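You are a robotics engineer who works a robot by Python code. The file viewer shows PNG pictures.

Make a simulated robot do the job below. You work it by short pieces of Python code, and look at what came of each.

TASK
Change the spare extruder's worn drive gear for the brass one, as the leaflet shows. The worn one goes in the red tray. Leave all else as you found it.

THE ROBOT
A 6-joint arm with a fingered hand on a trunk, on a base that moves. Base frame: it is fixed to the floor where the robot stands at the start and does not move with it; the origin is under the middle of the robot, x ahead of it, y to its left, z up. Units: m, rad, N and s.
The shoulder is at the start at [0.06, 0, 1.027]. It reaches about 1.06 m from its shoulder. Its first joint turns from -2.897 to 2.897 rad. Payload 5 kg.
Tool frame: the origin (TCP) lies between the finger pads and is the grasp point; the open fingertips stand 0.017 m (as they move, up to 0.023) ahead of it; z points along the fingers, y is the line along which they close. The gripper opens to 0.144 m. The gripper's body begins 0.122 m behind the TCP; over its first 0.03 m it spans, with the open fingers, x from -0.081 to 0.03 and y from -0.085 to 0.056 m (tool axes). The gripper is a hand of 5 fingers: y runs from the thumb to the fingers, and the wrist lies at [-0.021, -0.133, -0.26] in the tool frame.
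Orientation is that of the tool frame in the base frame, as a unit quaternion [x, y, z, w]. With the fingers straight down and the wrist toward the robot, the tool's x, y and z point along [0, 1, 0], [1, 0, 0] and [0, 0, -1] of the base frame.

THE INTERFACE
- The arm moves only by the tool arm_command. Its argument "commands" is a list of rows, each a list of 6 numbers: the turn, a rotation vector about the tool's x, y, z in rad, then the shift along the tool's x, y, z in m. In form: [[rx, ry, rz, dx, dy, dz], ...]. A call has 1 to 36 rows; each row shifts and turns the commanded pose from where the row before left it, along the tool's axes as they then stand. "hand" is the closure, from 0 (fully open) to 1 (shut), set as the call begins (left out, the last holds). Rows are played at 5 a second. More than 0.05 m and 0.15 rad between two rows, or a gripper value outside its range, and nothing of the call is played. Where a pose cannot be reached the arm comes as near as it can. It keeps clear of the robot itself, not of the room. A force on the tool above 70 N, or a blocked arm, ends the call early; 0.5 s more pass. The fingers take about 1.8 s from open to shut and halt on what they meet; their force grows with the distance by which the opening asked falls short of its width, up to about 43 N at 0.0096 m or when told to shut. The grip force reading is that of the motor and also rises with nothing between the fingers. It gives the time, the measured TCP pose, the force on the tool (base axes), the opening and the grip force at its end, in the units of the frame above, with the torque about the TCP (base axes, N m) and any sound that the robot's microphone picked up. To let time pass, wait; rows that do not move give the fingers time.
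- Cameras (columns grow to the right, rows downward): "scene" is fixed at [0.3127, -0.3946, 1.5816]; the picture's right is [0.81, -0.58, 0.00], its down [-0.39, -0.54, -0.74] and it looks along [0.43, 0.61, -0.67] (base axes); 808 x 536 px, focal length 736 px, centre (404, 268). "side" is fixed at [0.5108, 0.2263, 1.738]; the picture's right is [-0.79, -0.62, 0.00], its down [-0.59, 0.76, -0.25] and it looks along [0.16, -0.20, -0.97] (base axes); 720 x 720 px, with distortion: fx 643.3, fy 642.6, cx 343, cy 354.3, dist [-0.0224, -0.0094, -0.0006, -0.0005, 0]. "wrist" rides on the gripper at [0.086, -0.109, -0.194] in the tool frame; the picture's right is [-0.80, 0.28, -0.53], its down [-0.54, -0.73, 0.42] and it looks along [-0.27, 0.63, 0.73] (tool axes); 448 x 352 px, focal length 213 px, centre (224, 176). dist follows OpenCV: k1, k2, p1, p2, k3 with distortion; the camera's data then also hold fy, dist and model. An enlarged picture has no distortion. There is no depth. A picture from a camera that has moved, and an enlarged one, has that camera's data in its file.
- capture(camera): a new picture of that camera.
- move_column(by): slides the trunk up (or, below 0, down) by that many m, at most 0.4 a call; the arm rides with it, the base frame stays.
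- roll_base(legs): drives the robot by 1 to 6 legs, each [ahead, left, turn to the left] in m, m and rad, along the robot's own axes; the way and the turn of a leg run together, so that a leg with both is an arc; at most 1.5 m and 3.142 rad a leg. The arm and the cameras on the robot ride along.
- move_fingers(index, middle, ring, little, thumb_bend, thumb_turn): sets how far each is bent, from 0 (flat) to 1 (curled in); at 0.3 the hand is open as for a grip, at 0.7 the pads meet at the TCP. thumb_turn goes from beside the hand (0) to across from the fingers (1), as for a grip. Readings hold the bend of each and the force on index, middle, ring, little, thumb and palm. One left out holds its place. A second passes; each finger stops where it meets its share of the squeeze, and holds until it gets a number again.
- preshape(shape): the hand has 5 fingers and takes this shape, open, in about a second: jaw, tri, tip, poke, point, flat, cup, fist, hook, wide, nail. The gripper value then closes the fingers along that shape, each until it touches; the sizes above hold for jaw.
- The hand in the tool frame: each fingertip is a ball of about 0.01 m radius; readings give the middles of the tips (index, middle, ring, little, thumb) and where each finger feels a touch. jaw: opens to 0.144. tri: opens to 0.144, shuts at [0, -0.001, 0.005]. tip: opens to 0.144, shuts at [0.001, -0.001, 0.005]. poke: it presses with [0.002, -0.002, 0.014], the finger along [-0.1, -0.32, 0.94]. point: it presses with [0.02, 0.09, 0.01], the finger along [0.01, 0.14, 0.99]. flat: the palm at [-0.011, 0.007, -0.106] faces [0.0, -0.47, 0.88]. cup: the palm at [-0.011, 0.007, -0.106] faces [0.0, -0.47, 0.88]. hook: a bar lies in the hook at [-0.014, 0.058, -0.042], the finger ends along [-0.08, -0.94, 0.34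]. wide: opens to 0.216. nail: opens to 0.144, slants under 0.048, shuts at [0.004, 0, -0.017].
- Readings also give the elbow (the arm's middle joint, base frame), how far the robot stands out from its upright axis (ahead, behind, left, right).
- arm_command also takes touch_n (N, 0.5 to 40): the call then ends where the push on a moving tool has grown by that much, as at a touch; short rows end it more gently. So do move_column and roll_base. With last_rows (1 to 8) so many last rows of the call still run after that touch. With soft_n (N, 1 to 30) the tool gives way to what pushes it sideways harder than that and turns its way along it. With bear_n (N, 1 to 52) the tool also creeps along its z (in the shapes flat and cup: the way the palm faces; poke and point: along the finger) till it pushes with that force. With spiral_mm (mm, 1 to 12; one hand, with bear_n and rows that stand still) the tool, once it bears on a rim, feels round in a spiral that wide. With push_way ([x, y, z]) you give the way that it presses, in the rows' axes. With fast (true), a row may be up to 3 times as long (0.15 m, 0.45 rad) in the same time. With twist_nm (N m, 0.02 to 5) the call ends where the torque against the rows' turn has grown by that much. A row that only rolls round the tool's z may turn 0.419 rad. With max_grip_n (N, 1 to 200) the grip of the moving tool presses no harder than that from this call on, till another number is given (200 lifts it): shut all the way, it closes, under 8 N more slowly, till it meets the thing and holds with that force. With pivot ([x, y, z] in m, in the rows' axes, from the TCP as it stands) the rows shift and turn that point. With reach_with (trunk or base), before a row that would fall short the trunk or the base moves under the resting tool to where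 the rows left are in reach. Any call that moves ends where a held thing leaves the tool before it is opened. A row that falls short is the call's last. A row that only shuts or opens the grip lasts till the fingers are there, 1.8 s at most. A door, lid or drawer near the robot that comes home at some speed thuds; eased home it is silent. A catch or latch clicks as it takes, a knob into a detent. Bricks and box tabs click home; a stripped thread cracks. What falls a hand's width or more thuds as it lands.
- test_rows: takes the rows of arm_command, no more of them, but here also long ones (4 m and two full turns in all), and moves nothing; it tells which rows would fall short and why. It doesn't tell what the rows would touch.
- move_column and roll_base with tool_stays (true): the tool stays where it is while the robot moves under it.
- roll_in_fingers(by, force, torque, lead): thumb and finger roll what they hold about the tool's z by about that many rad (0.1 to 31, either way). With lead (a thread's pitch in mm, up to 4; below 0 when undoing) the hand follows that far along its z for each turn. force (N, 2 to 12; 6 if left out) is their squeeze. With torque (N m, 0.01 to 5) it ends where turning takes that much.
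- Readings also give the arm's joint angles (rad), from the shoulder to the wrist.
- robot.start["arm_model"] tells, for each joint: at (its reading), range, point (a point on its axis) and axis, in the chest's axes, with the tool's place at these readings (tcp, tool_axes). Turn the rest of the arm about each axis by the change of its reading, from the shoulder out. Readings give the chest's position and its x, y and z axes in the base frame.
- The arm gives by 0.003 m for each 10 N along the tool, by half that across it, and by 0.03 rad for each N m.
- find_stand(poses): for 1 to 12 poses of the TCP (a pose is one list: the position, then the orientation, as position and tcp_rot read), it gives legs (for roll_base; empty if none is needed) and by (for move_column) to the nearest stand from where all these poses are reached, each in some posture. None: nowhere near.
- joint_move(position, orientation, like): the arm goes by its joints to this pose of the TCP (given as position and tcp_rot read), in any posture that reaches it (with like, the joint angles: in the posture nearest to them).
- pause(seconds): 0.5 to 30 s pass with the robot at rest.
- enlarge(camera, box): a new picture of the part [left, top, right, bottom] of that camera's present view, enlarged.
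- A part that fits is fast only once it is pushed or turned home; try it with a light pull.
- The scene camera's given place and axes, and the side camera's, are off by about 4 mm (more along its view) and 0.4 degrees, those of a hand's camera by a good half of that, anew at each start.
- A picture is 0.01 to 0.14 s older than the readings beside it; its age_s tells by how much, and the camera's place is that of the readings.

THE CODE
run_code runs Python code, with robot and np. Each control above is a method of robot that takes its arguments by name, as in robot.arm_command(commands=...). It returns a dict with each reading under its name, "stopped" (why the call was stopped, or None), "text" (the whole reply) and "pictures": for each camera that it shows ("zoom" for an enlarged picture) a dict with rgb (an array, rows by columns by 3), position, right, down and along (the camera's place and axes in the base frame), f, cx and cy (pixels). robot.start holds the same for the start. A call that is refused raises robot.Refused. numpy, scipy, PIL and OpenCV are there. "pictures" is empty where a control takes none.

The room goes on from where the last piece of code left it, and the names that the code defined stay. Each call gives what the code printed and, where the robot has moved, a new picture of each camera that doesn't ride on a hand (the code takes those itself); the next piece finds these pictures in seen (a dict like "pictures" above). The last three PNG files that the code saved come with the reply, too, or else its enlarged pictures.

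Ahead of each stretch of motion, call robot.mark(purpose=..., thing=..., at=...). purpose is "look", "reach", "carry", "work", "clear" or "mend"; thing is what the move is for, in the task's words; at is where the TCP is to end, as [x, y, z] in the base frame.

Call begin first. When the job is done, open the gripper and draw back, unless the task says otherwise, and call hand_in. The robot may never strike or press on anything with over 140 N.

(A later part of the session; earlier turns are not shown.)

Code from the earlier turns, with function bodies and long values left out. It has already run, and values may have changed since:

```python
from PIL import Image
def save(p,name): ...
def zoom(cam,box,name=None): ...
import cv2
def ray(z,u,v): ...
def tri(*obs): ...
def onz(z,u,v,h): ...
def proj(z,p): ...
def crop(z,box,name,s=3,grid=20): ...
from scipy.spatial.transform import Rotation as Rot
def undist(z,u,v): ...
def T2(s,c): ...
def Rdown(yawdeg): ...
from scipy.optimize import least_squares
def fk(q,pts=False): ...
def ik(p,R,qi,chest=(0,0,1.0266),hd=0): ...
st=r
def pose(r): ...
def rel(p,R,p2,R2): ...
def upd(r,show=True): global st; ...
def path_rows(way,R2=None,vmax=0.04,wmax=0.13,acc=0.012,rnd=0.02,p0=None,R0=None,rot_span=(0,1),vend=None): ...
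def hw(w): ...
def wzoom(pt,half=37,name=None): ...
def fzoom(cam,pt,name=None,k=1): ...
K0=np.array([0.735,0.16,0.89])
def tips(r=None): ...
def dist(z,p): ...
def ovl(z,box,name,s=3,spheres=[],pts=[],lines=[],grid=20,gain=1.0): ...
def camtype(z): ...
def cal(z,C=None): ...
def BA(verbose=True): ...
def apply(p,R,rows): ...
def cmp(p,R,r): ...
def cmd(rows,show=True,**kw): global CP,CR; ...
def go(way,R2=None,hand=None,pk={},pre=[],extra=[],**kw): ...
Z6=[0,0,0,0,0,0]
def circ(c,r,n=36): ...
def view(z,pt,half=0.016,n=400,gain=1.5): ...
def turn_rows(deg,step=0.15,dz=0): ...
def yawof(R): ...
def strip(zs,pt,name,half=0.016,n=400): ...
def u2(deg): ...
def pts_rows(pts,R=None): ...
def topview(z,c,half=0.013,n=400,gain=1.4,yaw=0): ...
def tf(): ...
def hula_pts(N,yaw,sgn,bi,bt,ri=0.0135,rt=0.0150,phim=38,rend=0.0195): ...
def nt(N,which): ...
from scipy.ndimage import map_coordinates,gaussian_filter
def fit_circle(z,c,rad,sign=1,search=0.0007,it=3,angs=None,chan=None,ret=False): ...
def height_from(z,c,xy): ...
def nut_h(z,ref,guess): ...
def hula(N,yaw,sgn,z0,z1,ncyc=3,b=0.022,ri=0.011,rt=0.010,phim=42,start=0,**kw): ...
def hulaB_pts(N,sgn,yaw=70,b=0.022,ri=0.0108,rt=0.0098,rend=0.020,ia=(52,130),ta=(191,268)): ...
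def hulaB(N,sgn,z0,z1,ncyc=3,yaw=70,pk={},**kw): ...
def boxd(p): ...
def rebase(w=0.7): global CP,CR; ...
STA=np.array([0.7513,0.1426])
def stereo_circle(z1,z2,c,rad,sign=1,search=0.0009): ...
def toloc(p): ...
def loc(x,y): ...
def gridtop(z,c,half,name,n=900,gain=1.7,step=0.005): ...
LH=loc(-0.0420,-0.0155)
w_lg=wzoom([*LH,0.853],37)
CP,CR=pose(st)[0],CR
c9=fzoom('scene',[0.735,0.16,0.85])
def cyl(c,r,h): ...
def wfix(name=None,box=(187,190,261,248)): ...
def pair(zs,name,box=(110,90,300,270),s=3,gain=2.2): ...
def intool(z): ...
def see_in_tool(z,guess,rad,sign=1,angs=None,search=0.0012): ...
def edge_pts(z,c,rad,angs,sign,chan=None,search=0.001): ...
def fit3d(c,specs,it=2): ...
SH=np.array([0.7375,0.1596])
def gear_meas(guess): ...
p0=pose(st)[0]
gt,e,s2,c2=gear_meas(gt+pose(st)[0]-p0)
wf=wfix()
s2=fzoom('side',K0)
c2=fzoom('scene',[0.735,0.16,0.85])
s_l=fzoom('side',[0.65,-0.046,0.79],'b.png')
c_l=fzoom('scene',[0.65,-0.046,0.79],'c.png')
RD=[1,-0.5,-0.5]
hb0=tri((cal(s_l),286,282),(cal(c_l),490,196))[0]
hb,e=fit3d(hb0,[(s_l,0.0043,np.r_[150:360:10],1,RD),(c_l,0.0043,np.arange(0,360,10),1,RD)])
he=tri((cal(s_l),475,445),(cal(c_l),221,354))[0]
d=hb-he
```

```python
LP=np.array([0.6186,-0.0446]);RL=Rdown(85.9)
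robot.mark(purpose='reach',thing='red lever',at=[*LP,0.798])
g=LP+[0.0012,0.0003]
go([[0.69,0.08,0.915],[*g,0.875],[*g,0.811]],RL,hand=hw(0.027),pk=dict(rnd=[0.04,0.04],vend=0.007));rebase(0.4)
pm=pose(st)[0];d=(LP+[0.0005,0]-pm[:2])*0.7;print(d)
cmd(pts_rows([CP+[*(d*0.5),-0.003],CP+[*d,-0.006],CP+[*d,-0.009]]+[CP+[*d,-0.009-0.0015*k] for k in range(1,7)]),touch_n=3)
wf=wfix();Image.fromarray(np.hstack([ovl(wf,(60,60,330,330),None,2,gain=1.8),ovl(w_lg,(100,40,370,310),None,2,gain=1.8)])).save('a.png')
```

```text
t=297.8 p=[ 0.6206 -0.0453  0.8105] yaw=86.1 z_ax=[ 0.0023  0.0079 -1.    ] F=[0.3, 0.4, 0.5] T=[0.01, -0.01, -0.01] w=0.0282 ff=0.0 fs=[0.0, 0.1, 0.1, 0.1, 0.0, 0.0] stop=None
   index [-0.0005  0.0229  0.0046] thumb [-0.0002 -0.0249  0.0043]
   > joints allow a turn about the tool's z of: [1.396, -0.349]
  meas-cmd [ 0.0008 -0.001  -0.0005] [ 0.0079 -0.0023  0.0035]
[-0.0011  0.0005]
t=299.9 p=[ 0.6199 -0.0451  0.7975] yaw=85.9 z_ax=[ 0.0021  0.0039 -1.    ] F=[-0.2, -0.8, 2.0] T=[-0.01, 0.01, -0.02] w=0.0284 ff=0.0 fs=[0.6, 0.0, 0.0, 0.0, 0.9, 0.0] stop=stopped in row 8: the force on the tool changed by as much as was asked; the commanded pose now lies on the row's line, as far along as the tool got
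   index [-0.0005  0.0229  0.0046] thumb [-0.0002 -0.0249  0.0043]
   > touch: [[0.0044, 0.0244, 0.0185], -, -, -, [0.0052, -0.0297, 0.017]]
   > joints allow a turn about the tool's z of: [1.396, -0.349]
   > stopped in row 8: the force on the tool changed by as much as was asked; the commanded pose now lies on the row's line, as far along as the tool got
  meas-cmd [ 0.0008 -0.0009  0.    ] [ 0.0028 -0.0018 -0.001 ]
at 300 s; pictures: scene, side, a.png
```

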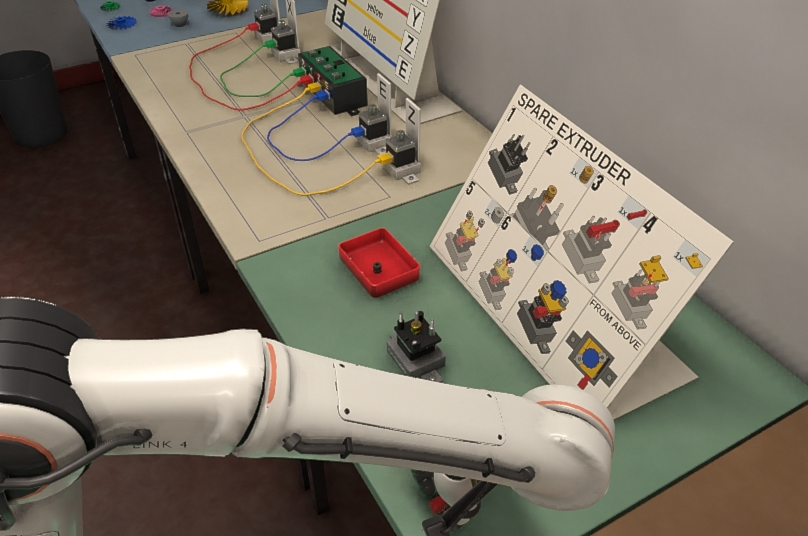

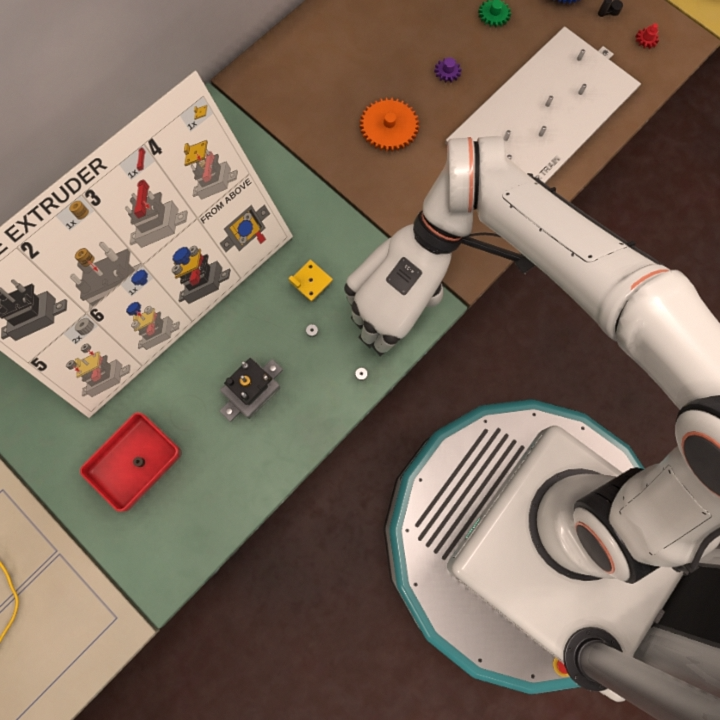

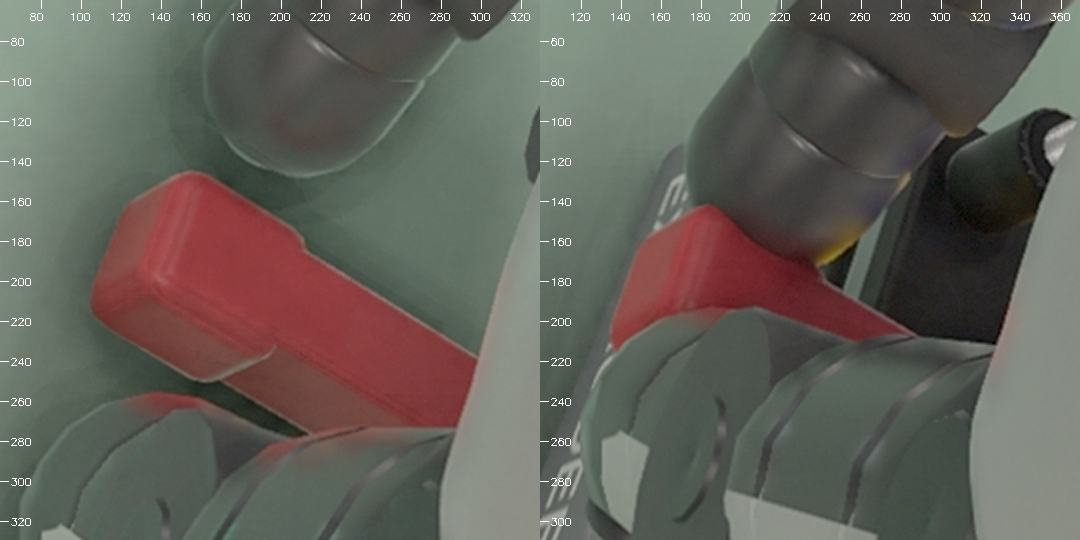

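```python
cmd([[0,0,0,0,0,-0.0005]]+[Z6]*7,hand=1.0,max_grip_n=18)
lev_grasp2=st;wf0=wfix()
pg,Rg=pose(st);hub_t=Rg.T@(np.array([0.6758,-0.0487,0.7958])-pg);print(hub_t)
robot.mark(purpose='carry',thing='red lever onto its post',at=[*LH,0.857])
cmd([[0,0,0,0,0,-d] for d in (0.003,0.006,0.008)]);rebase(0.7)
wf1=wfix();pair([wf0,wf1],'a.png',box=(60,90,330,300),s=2,gain=1.8)
```

```text
t=302.1 p=[ 0.6184 -0.0426  0.7976] yaw=85.9 z_ax=[ 0.0041  0.0039 -1.    ] F=[-0.2, 0.7, -0.1] T=[-0.01, -0.03, 0.01] w=0.0114 ff=18.2 fs=[15.5, 0.1, 0.0, 0.1, 15.5, 0.1] stop=None
   index [0.0028 0.0131 0.005 ] thumb [-0.0006 -0.0162  0.0043]
   > mean force: [-0.03, -0.11, 0.13]
   > touch: [[0.0013, 0.0061, 0.0055], -, -, -, [0.0016, -0.0076, 0.0043]]
   > joints allow a turn about the tool's z of: [1.396, -0.349]
  meas-cmd [-0.0007  0.0016 -0.0004] [ 0.0027 -0.0038 -0.001 ]
[-0.0577 -0.002   0.002 ]
t=303.1 p=[ 0.6189 -0.0445  0.8143] yaw=86.0 z_ax=[ 0.0041  0.0039 -1.    ] F=[0.1, 0.0, 0.0] T=[0.03, -0.01, 0.03] w=0.011 ff=17.3 fs=[15.7, 0.1, 0.0, 0.1, 15.8, 0.0] stop=None
   index [0.0028 0.0131 0.005 ] thumb [ 0.0012 -0.0167  0.0043]
   > touch: [[0.0019, 0.0055, 0.0047], -, -, -, [0.001, -0.0089, 0.004]]
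   > joints allow a turn about the tool's z of: [1.396, -0.349]
  meas-cmd [-0.0002 -0.0003 -0.0007] [ 0.0027 -0.0038  0.001 ]
at 303 s; pictures: scene, side, a.png
```

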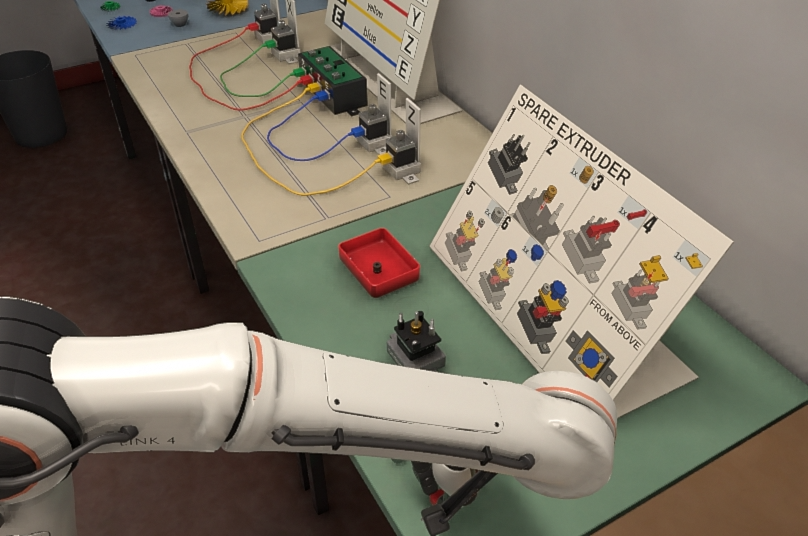

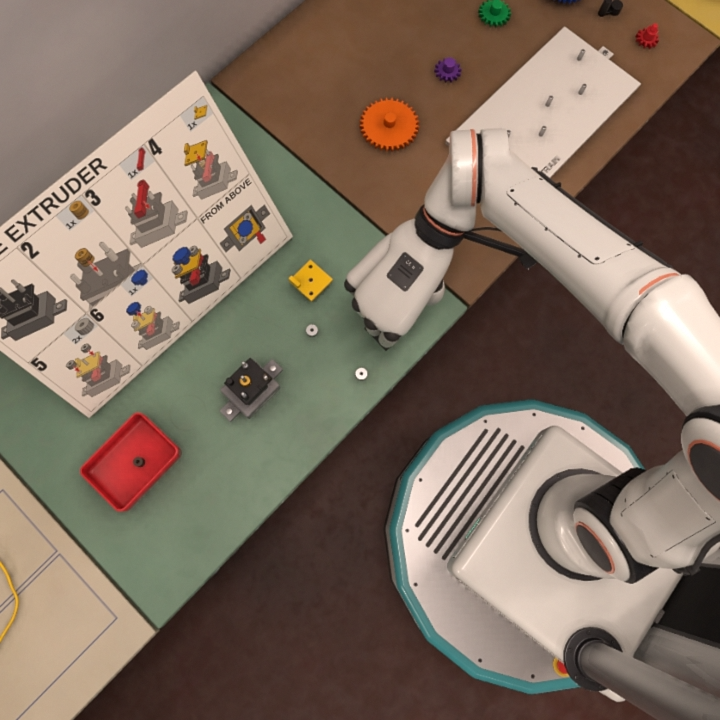

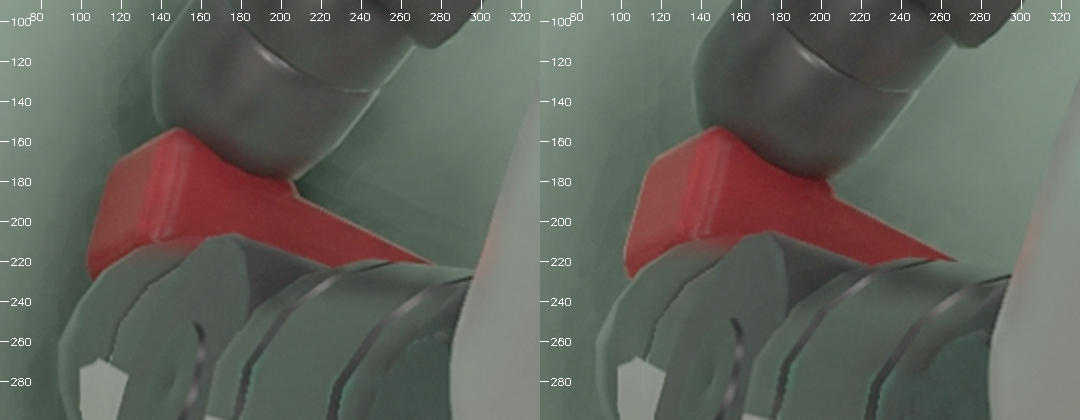

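```python
def line_edge(z,p1,p2,chan,n=14,w=5):
    g=gaussian_filter(z['rgb'].astype(float)@np.array(chan),0.8);p1=np.array(p1,float);p2=np.array(p2,float)
    t=(p2-p1)/np.linalg.norm(p2-p1);nn=np.array([-t[1],t[0]]);out=[];ss=np.linspace(-w,w,81)
    for f in np.linspace(0,1,n):
        q=p1+f*(p2-p1)+ss[:,None]*nn;pr=map_coordinates(g,[q[:,1],q[:,0]],order=3);out.append(q[np.abs(np.gradient(pr)).argmax()])
    return np.array(out)
def bar_in_tool(z,p1,p2,h):
    E=line_edge(z,p1,p2,RD);zz=cal(intool(z));Q=np.array([onz(zz,u,v,h) for u,v in E]);k=np.polyfit(Q[:,0],Q[:,1],1)
    return np.degrees(np.arctan(k[0])),np.polyval(k,-0.01),Q[[0,-1]]
print('open',bar_in_tool(wf,(215,187),(295,235),0.002))
print('held',bar_in_tool(wf0,(210,189),(268,218),0.002))
print('lifted',bar_in_tool(wf1,(210,189),(262,216),0.002))
print('first grasp',bar_in_tool(w_lg,(244,182),(284,203),0.004))
```

```text
open (np.float64(0.09136834546750378), np.float64(0.0033844392432538202), array([[-0.0067,  0.0034,  0.002 ],
       [-0.0256,  0.0033,  0.002 ]]))
held (np.float64(-4.341847870159256), np.float64(0.0028650603859576938), array([[-0.0058,  0.0024,  0.002 ],
       [-0.019 ,  0.0029,  0.002 ]]))
lifted (np.float64(-4.480180623611298), np.float64(0.0026531672312152675), array([[-0.0058,  0.0023,  0.002 ],
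       [-0.0178,  0.0033,  0.002 ]]))
first grasp (np.float64(0.38747703658811994), np.float64(0.0031640988782919393), array([[-0.0078,  0.0032,  0.004 ],
       [-0.0169,  0.0026,  0.004 ]]))
at 303 s; pictures: none, as the robot has not moved
```

```python
hub_t=np.array([-0.0574,0.0027,0.002]);RL=Rdown(79.5)
g=np.array([*STA,0.885])-RL@hub_t;g[2]=0.890;print(g)
go([[0.625,-0.02,0.87],[0.665,0.09,0.912],[g[0],g[1],0.912],g],RL,pk=dict(rnd=[0.04,0.035,0.016],acc=0.008,vmax=0.03,vend=0.005));rebase(0.5)
wf=wfix();s2=fzoom('side',K0);c2=fzoom('scene',[0.725,0.16,0.87])
p,R=pose(st);hp=p+R@hub_t;print(hp,bar_in_tool(wf,(210,189),(262,216),0.002)[:2])
ovl(cal(c2),(230,130,620,460),'a.png',3,lines=[circ(hp,0.0042),circ(hp,0.0075),circ(hp-[0,0,0.014],0.0075)],pts=[[*STA,0.868]],gain=1.7);save(s2,'b.png');save(wf,'c.png')
```

```text
[0.6944 0.1504 0.89  ]
t=306.1 p=[0.6946 0.15   0.8906] yaw=79.9 z_ax=[-0.0056  0.0045 -1.    ] F=[-1.4, 0.0, 0.1] T=[-0.01, 0.0, 0.01] w=0.0109 ff=18.2 fs=[15.9, 0.1, 0.1, 0.0, 15.8, 0.0] stop=None
   index [0.0028 0.0131 0.005 ] thumb [ 0.0026 -0.0156  0.0039]
   > touch: [[0.0025, 0.0064, 0.0047], -, -, -, [0.0022, -0.008, 0.0042]]
   > joints allow a turn about the tool's z of: [3.84, -0.873]
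  meas-cmd [ 0.0002 -0.0004  0.0006] [0.0045 0.0056 0.007 ]
[0.7516 0.1426 0.8882] (np.float64(-7.084547598055255), np.float64(0.0017974174462000217))
at 306 s; pictures: scene, side, a.png, b.png, c.png
```

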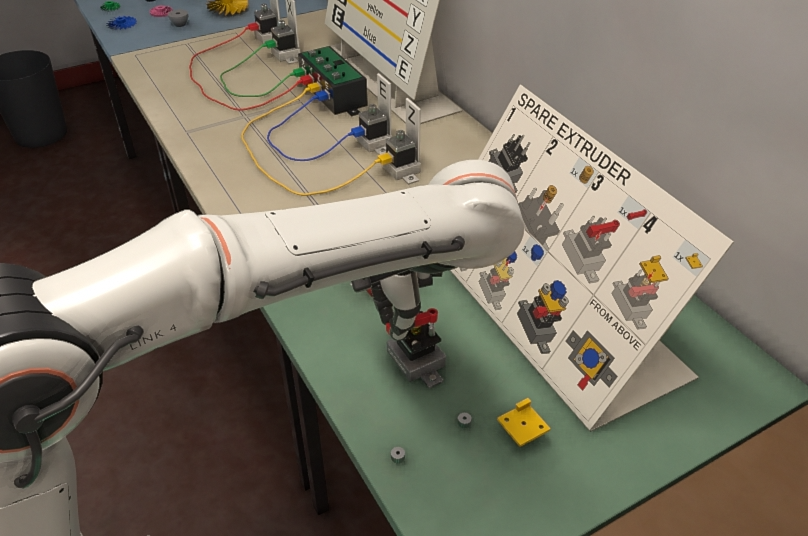

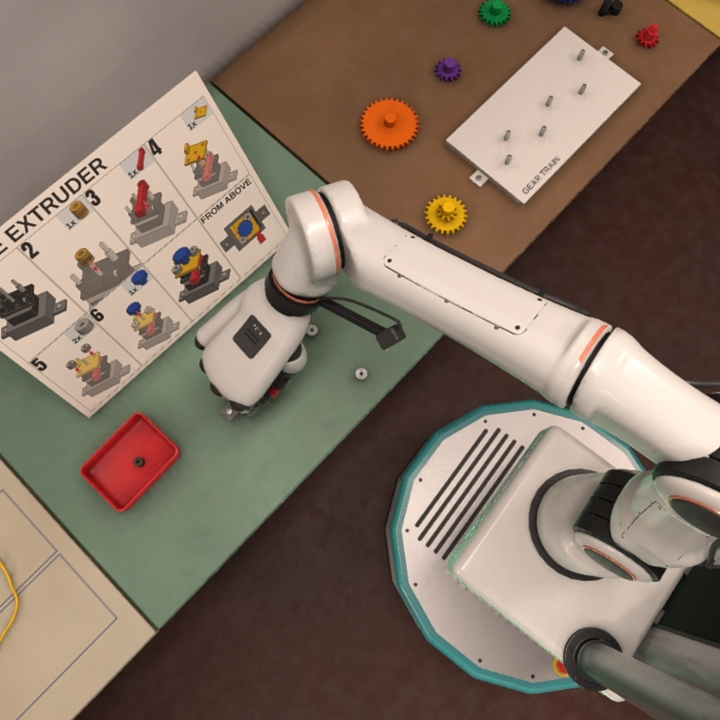

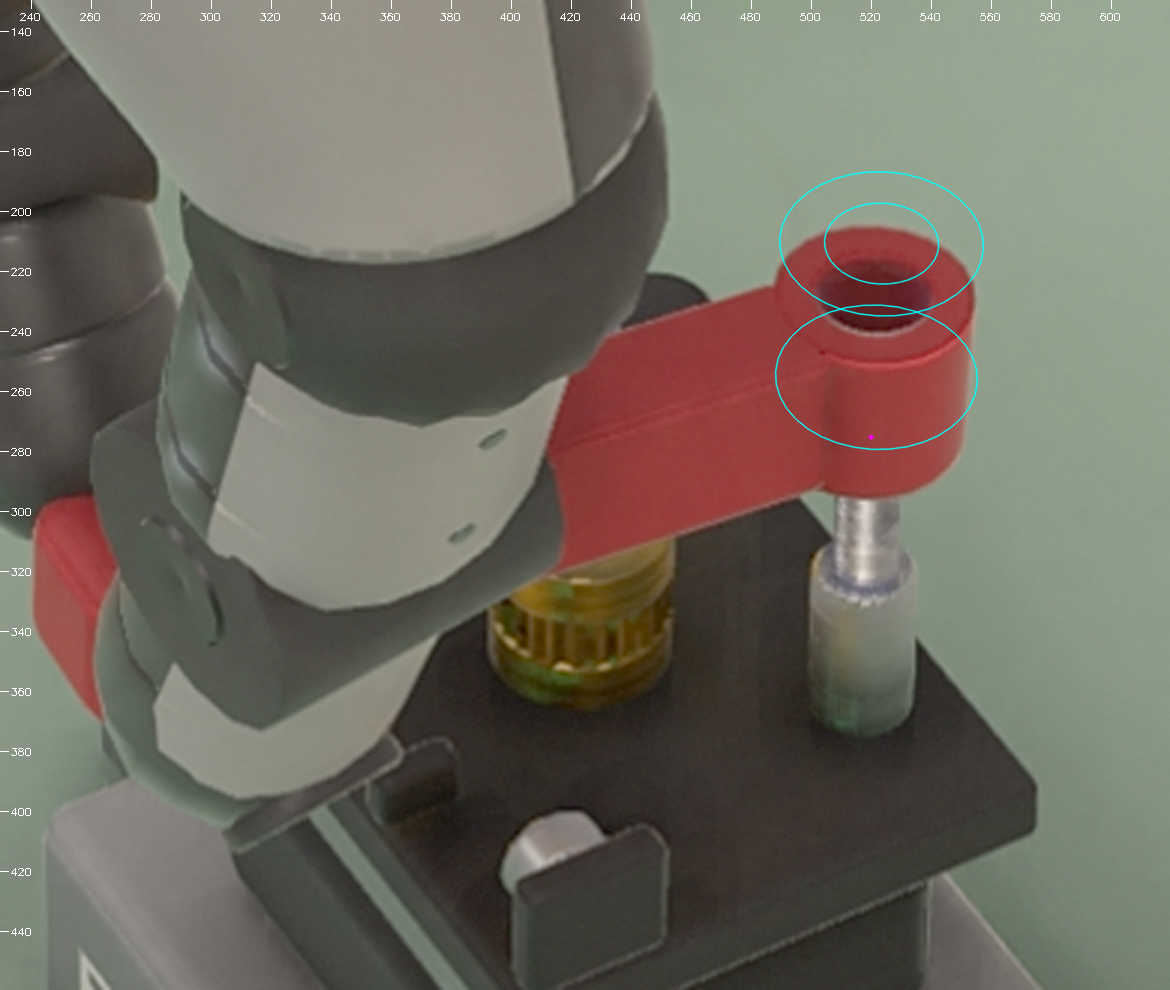

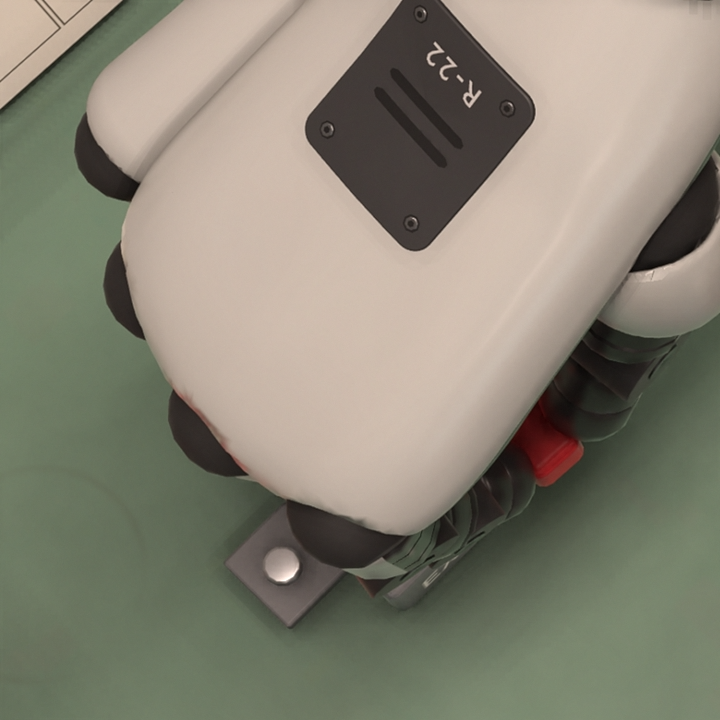

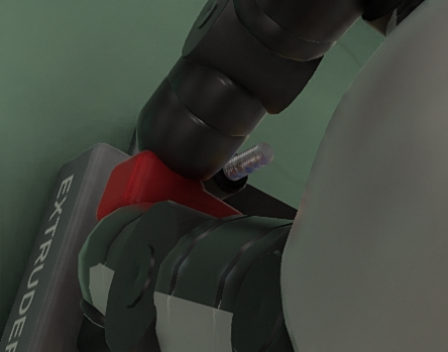

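```python
def sd_box(P,c,h,r):
    q=np.abs(P-c)-(np.array(h)-r);return np.linalg.norm(np.maximum(q,0),axis=-1)+np.minimum(q.max(-1),0)-r
def sd_cyl(P,cz,rad,hz,r):
    q=np.stack([np.linalg.norm(P[...,:2],axis=-1)-(rad-r),np.abs(P[...,2]-cz)-(hz-r)],-1)
    return np.linalg.norm(np.maximum(q,0),axis=-1)+np.minimum(q.max(-1),0)-r
LS=np.array([0.014,0.0075,0.005,0.001,0.0655,0.0515,0.007,0.002])
def lever_sdf(P,s=None):
    H,rh,wb,rb,xe,xs,wh,rr=LS if s is None else s
    return np.minimum(np.minimum(sd_cyl(P,-H/2,rh,H/2,0.0004),sd_box(P,[-0.03,0,-H/2],[0.03,wb,H/2],rb)),sd_box(P,[-(xe+xs)/2,0,-H/2],[(xe-xs)/2,wh,H/2],rr))
def redmask_edges(z,segs=None,thr=None):
    im=z['rgb'].astype(float);g=gaussian_filter((im[...,0]-im[...,1])/(im.sum(2)+20),0.7)
    from skimage import measure
    return g
def contour_pts(z,boxes,thr=0.16,step=3):
    im=z['rgb'].astype(float);g=gaussian_filter((im[...,0]-im[...,1])/(im.sum(2)+20),0.6)
    G=cv2.resize(g,None,fx=4,fy=4,interpolation=cv2.INTER_CUBIC)
    cs,_=cv2.findContours((G>thr).astype(np.uint8),cv2.RETR_EXTERNAL,cv2.CHAIN_APPROX_NONE)
    P=np.vstack([c[:,0] for c in cs if len(c)>200])[::4*step];P=(P+0.5)/4-0.5
    m=np.zeros(len(P),bool)
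    for l,t,r,b in boxes: m|=(P[:,0]>=l)&(P[:,0]<=r)&(P[:,1]>=t)&(P[:,1]<=b)
    return P[m]
def rays(zc,P):
    D=zc['along']+np.outer((P[:,0]-zc['cx'])/zc['f'],zc['right'])+np.outer((P[:,1]-zc['cy'])/zc['f'],zc['down'])
    return np.tile(zc['position'],(len(P),1)),D/np.linalg.norm(D,axis=1)[:,None]
def sil_res(O,D,pos,Rm,sdf,mid):
    o=(O-pos)@Rm;d=D@Rm;t0=((mid-o)*d).sum(1);T=t0[:,None]+np.linspace(-0.05,0.05,201)
    S=sdf(o[:,None]+T[...,None]*d[:,None]);k=S.argmin(1);T=T[np.arange(len(k)),k][:,None]+np.linspace(-0.0005,0.0005,21)
    return sdf(o[:,None]+T[...,None]*d[:,None]).min(1)
def Rypr(a): return Rot.from_euler('ZYX',a).as_matrix()
A=[rays(cal(c_l),contour_pts(c_l,[(150,100,600,450)])),rays(cal(s_l),contour_pts(s_l,[(340,300,520,500),(295,250,340,310)]))]
O=np.vstack([a[0] for a in A]);D=np.vstack([a[1] for a in A])
f=lambda x:sil_res(O,D,x[:3],Rypr([x[3],0,0]),lambda P:lever_sdf(P,x[4:]),np.array([-0.03,0,-0.007]))*1e4
s=least_squares(f,np.r_[0.6758,-0.0487,0.7958,np.radians(-4.1),LS],x_scale=1e-4,loss='soft_l1',diff_step=None);print(s.x[:3],np.degrees(s.x[3]),s.x[4:],np.sqrt(np.mean(s.fun**2)));LS=s.x[4:]
Pc=contour_pts(c2,[(436,195,570,245),(535,195,570,300),(424,285,506,325),(235,292,246,340),(240,335,260,368)],step=2)
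Ps=contour_pts(s2,[(545,440,600,500)],step=2);Pw=contour_pts(wf,[(90,150,140,215),(208,190,240,213)],step=2)
ims=[]
for z,P_,bx in ((c2,Pc,(220,170,580,400)),(s2,Ps,(480,330,640,560)),(wf,Pw,(70,70,290,300))):
    im=ovl(z,bx,None,2,gain=1.7,grid=0)
    for u,v in P_: cv2.circle(im,(int((u-bx[0]+.5)*2),int((v-bx[1]+.5)*2)),1,(0,255,0),-1)
    ims.append(im)
Image.fromarray(np.hstack(ims)).save('a.png')
```

```text
[ 0.6757 -0.0488  0.7965] -4.174152302224402 [0.0146 0.0074 0.0049 0.0016 0.0656 0.0503 0.0067 0.0027] 3.3319857587181807
at 306 s; pictures: a.png
```

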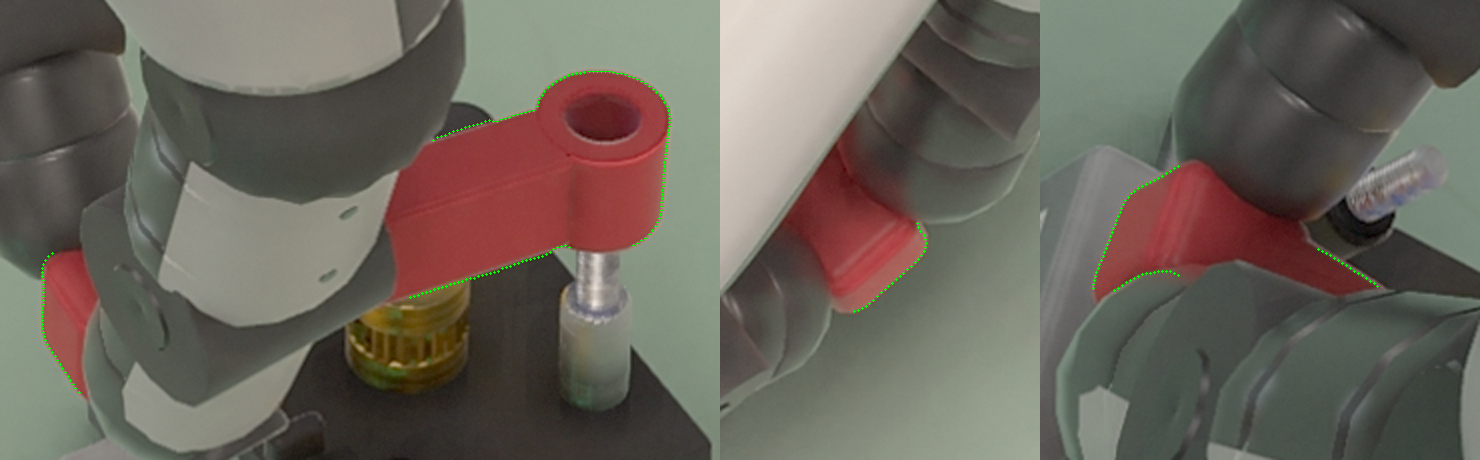

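```python
def lever_fit(x0,obs):
    A=[rays(cal(z),P_) for z,P_ in obs];O=np.vstack([a[0] for a in A]);D=np.vstack([a[1] for a in A])
    f=lambda x:np.r_[sil_res(O,D,x[:3],Rypr(x[3:]),lever_sdf,np.array([-0.03,0,-0.007]))*1e4,x[5]/0.05]
    s=least_squares(f,x0,x_scale=[1e-4]*3+[2e-3]*3,loss='soft_l1');J=s.jac;sd=np.sqrt(np.diag(np.linalg.inv(J.T@J)))
    x=s.x;Rm=Rypr(x[3:])
    print('hub top',x[:3],'ypr',np.degrees(x[3:]),'rms',np.sqrt(np.mean(s.fun**2)).round(2),'sd',sd[:3],np.degrees(sd[3:]))
    print(' hub bottom-STA',(x[:3]+Rm@[0,0,-0.014])[:2]-STA,(x[:3]+Rm@[0,0,-0.014])[2],' handle',x[:3]+Rm@[-0.0575,0,0],toloc(x[:3]+Rm@[-0.0575,0,0]),' at spring',toloc(x[:3]+Rm@[-0.033,0,-0.014]))
    return x
xl=lever_fit(np.r_[hp-[0,0,0.003],np.radians(-6),0.05,0],[(c2,Pc),(s2,Ps)])
xl2=lever_fit(np.r_[hp-[0,0.003,0.0],np.radians(-10),0.0,0],[(c2,Pc),(s2,Ps)])
print(proj(cal(c2),xl[:3]))
p,R=pose(st)
# the same from the hand camera, in the tool frame
Pw2=Pw[~((Pw[:,1]>200)&(Pw[:,0]>99)&(Pw[:,0]<150))]
zz=cal(intool(wf));O_,D_=rays(zz,Pw2);O_=p+O_@R.T;D_=D_@R.T
print(np.round(sil_res(O_,D_,xl[:3],Rypr(xl[3:]),lever_sdf,np.array([-0.03,0,-0.007]))*1e3,1))
```

```text
hub top [0.7488 0.1398 0.887 ] ypr [-10.2293   2.3947  -0.8554] rms 1.26 sd [0.     0.0001 0.0001] [0.0622 0.107  0.3753]
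 hub bottom-STA [-0.0031 -0.0029] 0.8729665848335596  handle [0.6922 0.15   0.8894] [-0.044  -0.0143]  at spring [-0.0202 -0.0163]
hub top [0.7488 0.1398 0.887 ] ypr [-10.2335   2.3805  -0.8159] rms 1.26 sd [0.     0.0001 0.0001] [0.0618 0.1061 0.3689]
 hub bottom-STA [-0.0031 -0.0029] 0.8729714458359774  handle [0.6922 0.15   0.8893] [-0.044  -0.0143]  at spring [-0.0202 -0.0163]
[520.6124 227.172 ]
[-2.3 -2.2 -2.3 -2.3 -2.4 -2.4 -2.4 -2.3 -2.3 -2.3 -2.  -1.8 -1.5 -1.4
 -1.3 -1.2 -1.2 -1.2 -1.3 -1.2 -1.2 -1.2 -1.2 -1.2 -1.3 -1.3 -1.3 -1.3
 -1.3 -1.2 -0.8 -0.5 -0.2  0.   0.3  0.6 -2.  -2.  -2.  -2.  -2.  -2.
 -2.  -2.  -2.  -2.  -2.  -2.  -2.  -2.  -2.  -2.1]
at 306 s; pictures: none, as the robot has not moved
```

```python
def move_obj(pos,Rm,pos2,Rm2,n=4,**kw):
    dR=Rm2@Rm.T;pm=pose(st)[0];dp=pos2+dR@(pm-pos)-pm
    rv=Rot.from_matrix(dR).as_rotvec();rows=[];p,R=CP,CR
    fr=np.sin(np.linspace(0,1,n+1)[1:]*np.pi/2)**2 if n>2 else np.linspace(0,1,n+1)[1:]
    for f in fr:
        q=CP+dp*f;Rq=Rot.from_rotvec(rv*f).as_matrix()@CR;rows.append(rel(p,R,q,Rq));p,R=q,Rq
    return cmd(rows,**kw)
def lever_meas(x0,name='a.png'):
    s_=fzoom('side',K0);c_=fzoom('scene',[0.725,0.16,0.87]);Rm=Rypr(x0[3:])
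    u,v=proj(cal(c_),x0[:3]);du,dv=u-521,v-227
    uh,vh=proj(cal(c_),x0[:3]+Rm@[-0.0575,0,0])-proj(cal(c2r),xl_ref[:3]+Rypr(xl_ref[3:])@[-0.0575,0,0])
    us,vs=proj(cal(s_),x0[:3]+Rm@[-0.0575,0,0])-proj(cal(s2r),xl_ref[:3]+Rypr(xl_ref[3:])@[-0.0575,0,0])
    sh=lambda b,a,c:(b[0]+a,b[1]+c,b[2]+a,b[3]+c)
    Pc=contour_pts(c_,[sh(b,du,dv) for b in [(448,192,575,243),(535,192,575,300),(432,283,506,325)]]+[sh(b,uh,vh) for b in [(230,298,246,340),(236,335,257,362)]],step=2)
    Ps=contour_pts(s_,[sh((548,442,600,500),us,vs)],step=2)
    x=lever_fit(x0,[(c_,Pc),(s_,Ps)]);ims=[]
    for z,P_,bx in ((c_,Pc,(220,170,580,460)),(s_,Ps,(480,300,640,590))):
        im=ovl(z,bx,None,2,gain=1.7,grid=0)
        for u,v in P_: cv2.circle(im,(int((u-bx[0]+.5)*2),int((v-bx[1]+.5)*2)),1,(0,255,0),-1)
        ims.append(im)
    Image.fromarray(np.hstack(ims)).save(name);return x
c2r,s2r,xl_ref=c2,s2,xl.copy()
want=np.r_[*STA,0.8845,np.radians(-6.5),np.radians(0.3),xl[5]]
move_obj(xl[:3],Rypr(xl[3:]),want[:3],Rypr(want[3:]))
xl=lever_meas(want)
```

```text
t=307.2 p=[0.696  0.1495 0.8858] yaw=83.0 z_ax=[ 0.0359 -0.0022 -0.9994] F=[-0.6, 0.2, 0.4] T=[-0.01, 0.04, -0.01] w=0.0109 ff=17.7 fs=[15.7, 0.0, 0.0, 0.0, 15.7, 0.1] stop=None
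   index [0.0028 0.0131 0.005 ] thumb [ 0.0026 -0.0156  0.0039]
   > touch: [[0.0031, 0.0052, 0.0052], -, -, -, [0.0024, -0.0076, 0.0037]]
   > joints allow a turn about the tool's z of: [1.047, -0.873]
  meas-cmd [-0.0004  0.0001 -0.    ] [ 0.0014 -0.0007 -0.0051]
hub top [0.7517 0.1413 0.8836] ypr [-6.9622  0.143   0.2238] rms 1.94 sd [0.     0.0001 0.0001] [0.0657 0.1512 0.3578]
 hub bottom-STA [ 0.0004 -0.0012] 0.8696235043563622  handle [0.6946 0.1483 0.8838] [-0.0414 -0.0158]  at spring [-0.017  -0.0161]
at 307 s; pictures: scene, side, a.png
```

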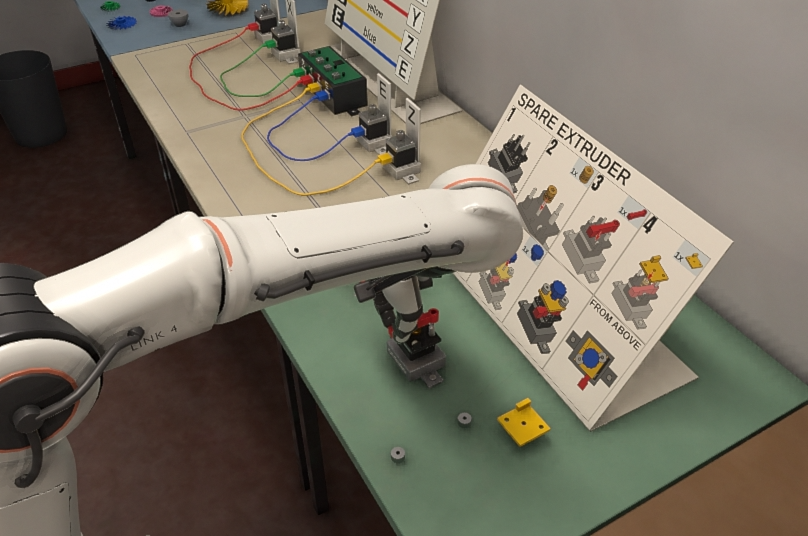

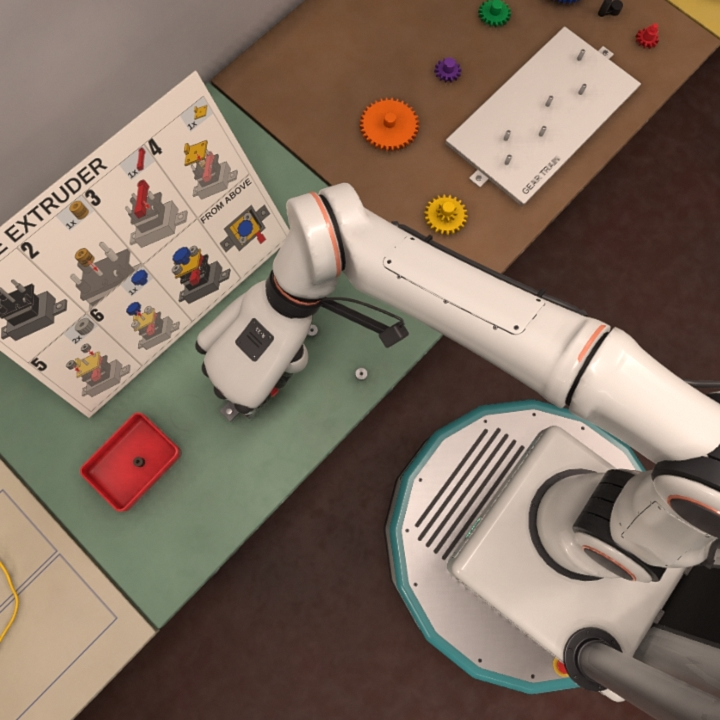

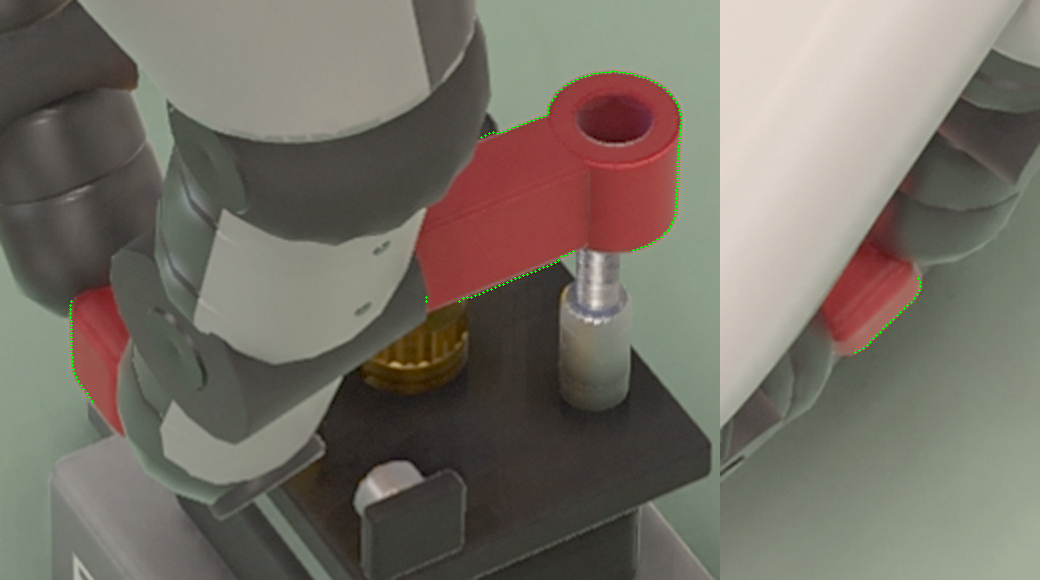

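```python
import inspect
robot.mark(purpose='carry',thing='red lever onto its post',at=[0.6956,0.1507,0.8555])
p0=pose(st)[0].copy()
d=np.array([-0.0004,0.0012,0])
pts=[CP+d*0.7+[0,0,-0.0005],CP+d+[0,0,-0.002],CP+d+[0,0,-0.005],CP+d+[0,0,-0.009],CP+d+[0,0,-0.012]]
r=cmd(pts_rows(pts),touch_n=4)
dp=pose(st)[0]-p0
x0=xl.copy();x0[:3]+=dp
xl2=lever_meas(x0)
```

```text
t=308.7 p=[0.6961 0.1511 0.8744] yaw=83.0 z_ax=[ 0.0339 -0.0021 -0.9994] F=[0.4, -0.1, -0.6] T=[0.02, 0.02, 0.02] w=0.0096 ff=17.7 fs=[15.4, 0.1, 0.0, 0.0, 15.1, 0.0] stop=None
   index [0.0015 0.0141 0.006 ] thumb [ 0.0026 -0.0156  0.0039]
   > touch: [[0.0024, 0.0071, 0.005], -, -, -, [0.0019, -0.0065, 0.0039]]
   > joints allow a turn about the tool's z of: [1.047, -0.873]
  meas-cmd [0.0001 0.0005 0.0006] [ 0.0015  0.0013 -0.0051]
hub top [0.7519 0.1426 0.8722] ypr [-7.537  -0.5621 -1.0356] rms 1.73 sd [0.     0.0001 0.0001] [0.0666 0.1503 0.4409]
 hub bottom-STA [ 0.0007 -0.0003] 0.8582208724037046  handle [0.6949 0.1501 0.8717] [-0.0414 -0.0139]  at spring [-0.0168 -0.0148]
at 309 s; pictures: scene, side, a.png
```

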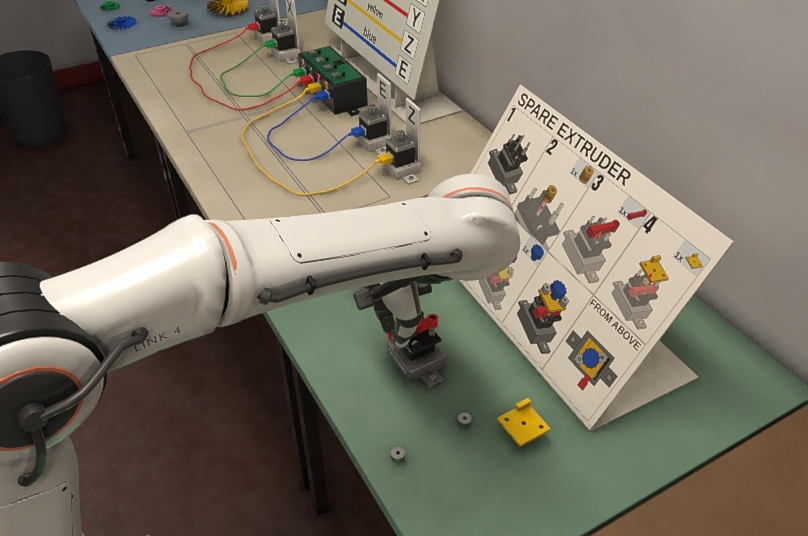

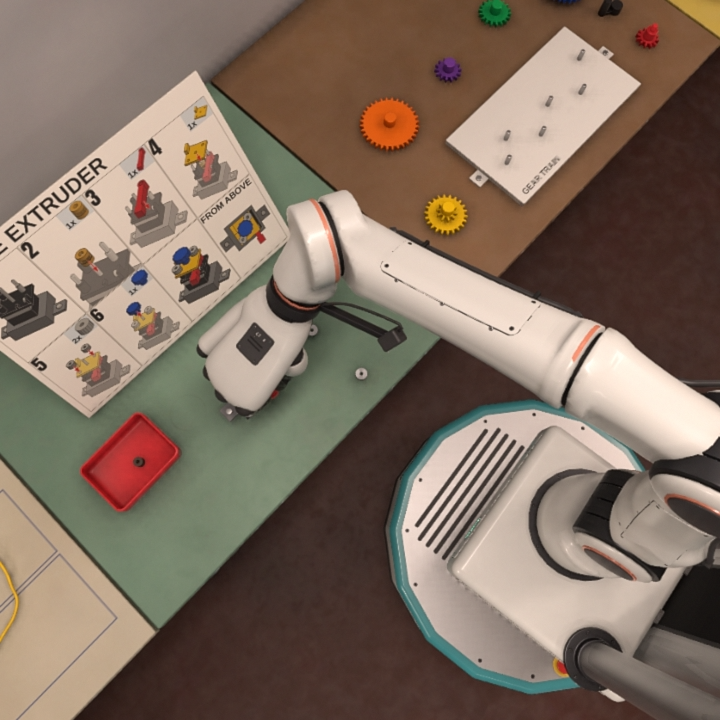

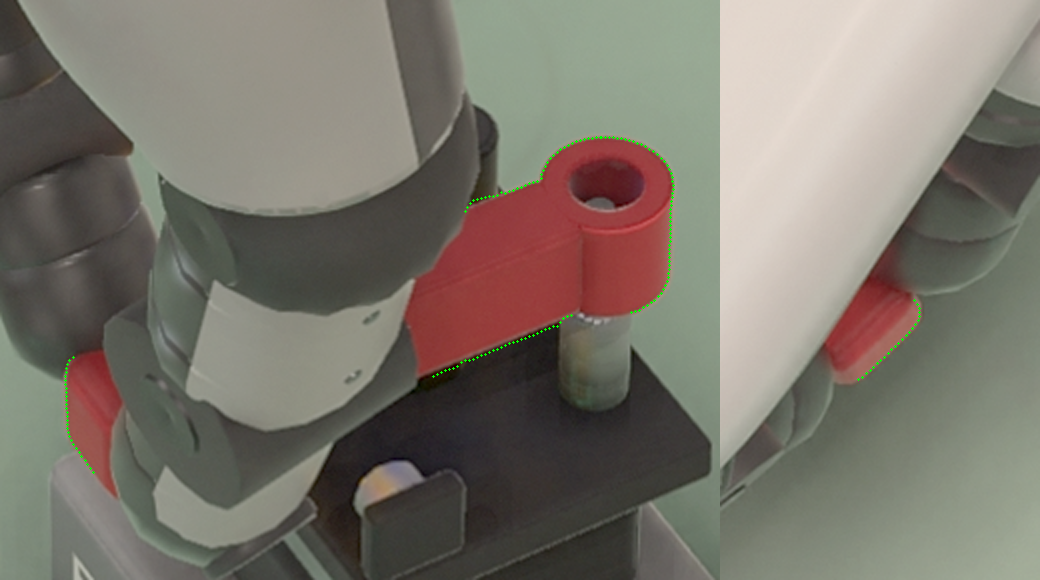

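```python
xl=xl2.copy()
Rm=Rypr(xl[3:]);Rt=Rypr([np.radians(-6.6),xl[4]*0.5,xl[5]*0.7])
pm=pose(st)[0].copy();Rp=pose(st)[1].copy()
dR=Rt@Rm.T;tgt=np.array([*STA,xl[2]-0.001]);dp=tgt+dR@(pm-xl[:3])-pm
print('dp',dp)
rv=Rot.from_matrix(dR).as_rotvec()
rows=[];p,R=CP,CR
for f,dz in [(0.6,0),(1,0),(1,-0.002),(1,-0.005),(1,-0.008)]:
    q=CP+dp*f+[0,0,dz];Rq=Rot.from_rotvec(rv*f).as_matrix()@CR;rows.append(rel(p,R,q,Rq));p,R=q,Rq
r=cmd(rows,touch_n=4)
pm2,Rp2=pose(st);dR2=Rp2@Rp.T
x0=np.r_[pm2+dR2@(xl[:3]-pm),Rot.from_matrix(dR2@Rm).as_euler('ZYX')]
xl2=lever_meas(x0)
```

```text
dp [-0.0007 -0.0009 -0.0007]
t=310.1 p=[0.6939 0.1516 0.8651] yaw=84.3 z_ax=[ 0.0319 -0.0016 -0.9995] F=[-0.7, 0.8, 0.3] T=[0.0, 0.01, 0.01] w=0.0085 ff=18.3 fs=[15.6, 0.0, 0.0, 0.0, 15.3, 0.0] stop=None
   index [0.0008 0.0141 0.006 ] thumb [ 0.0009 -0.0151  0.0041]
   > touch: [[0.0016, 0.0069, 0.0055], -, -, -, [0.0007, -0.0068, 0.0042]]
   > joints allow a turn about the tool's z of: [1.047, -0.873]
  meas-cmd [-0.0014  0.0019 -0.    ] [-0.0047 -0.0009  0.0005]
hub top [0.7505 0.1427 0.8678] ypr [-5.7628 -3.1837 -1.9731] rms 10.36 sd [0.0001 0.0001 0.0001] [0.167  0.2901 0.5555]
 hub bottom-STA [-0.     -0.0005] 0.853855061557504  handle [0.6934 0.1485 0.8646] [-0.0427 -0.0158]  at spring [-0.0174 -0.0161]
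at 310 s; pictures: scene, side, a.png
```

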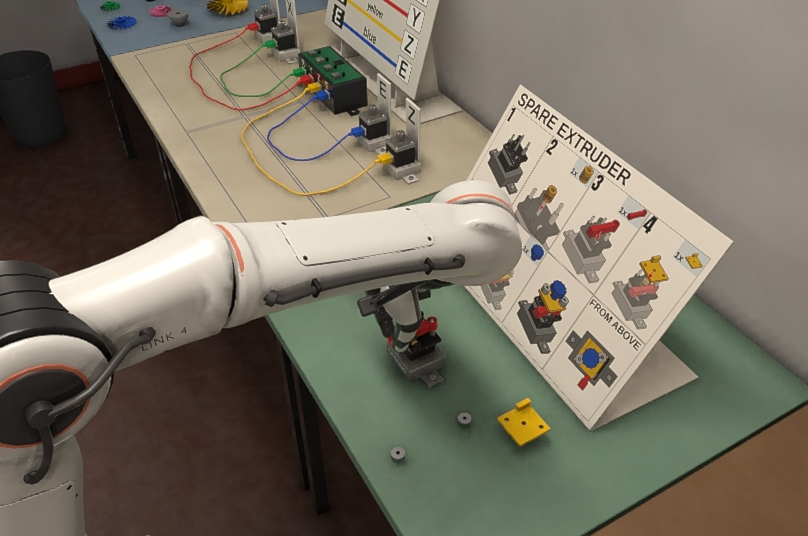

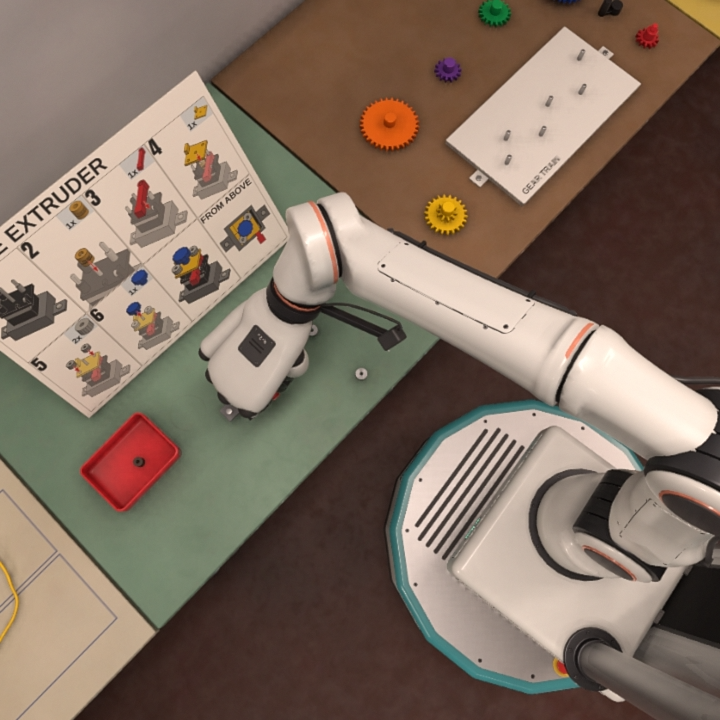

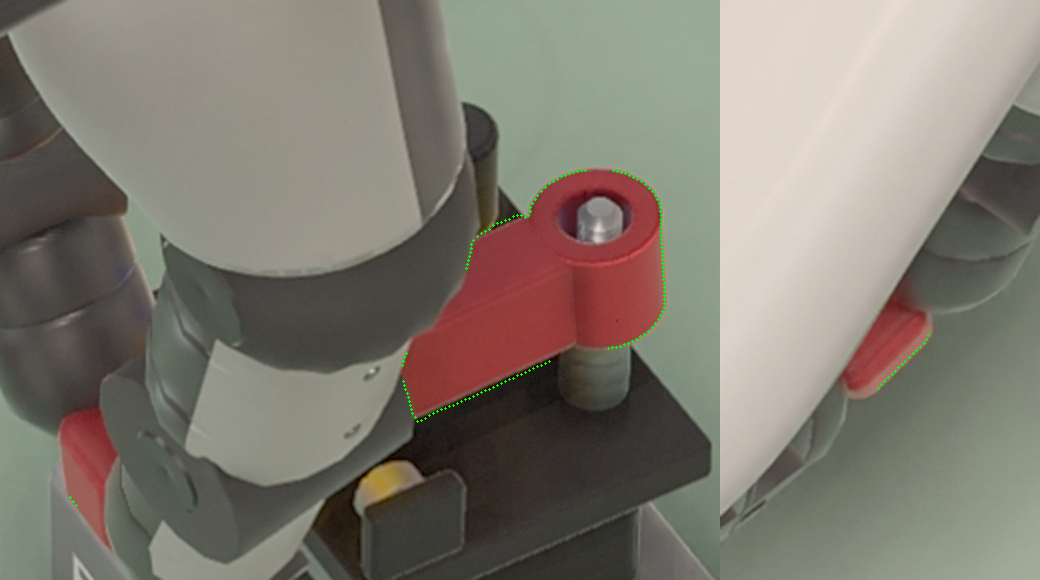

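```python
s_=fzoom('side',K0);c_=fzoom('scene',[0.725,0.16,0.87])
ovl(c_,(200,170,600,500),'a.png',3,gain=1.8)
ovl(s_,(480,380,660,560),'b.png',5,gain=1.8)
w_=wzoom(np.array([0.735,0.147,0.86]),half=45,name='c.png')
```

```text
at 310 s; pictures: a.png, b.png, c.png
```

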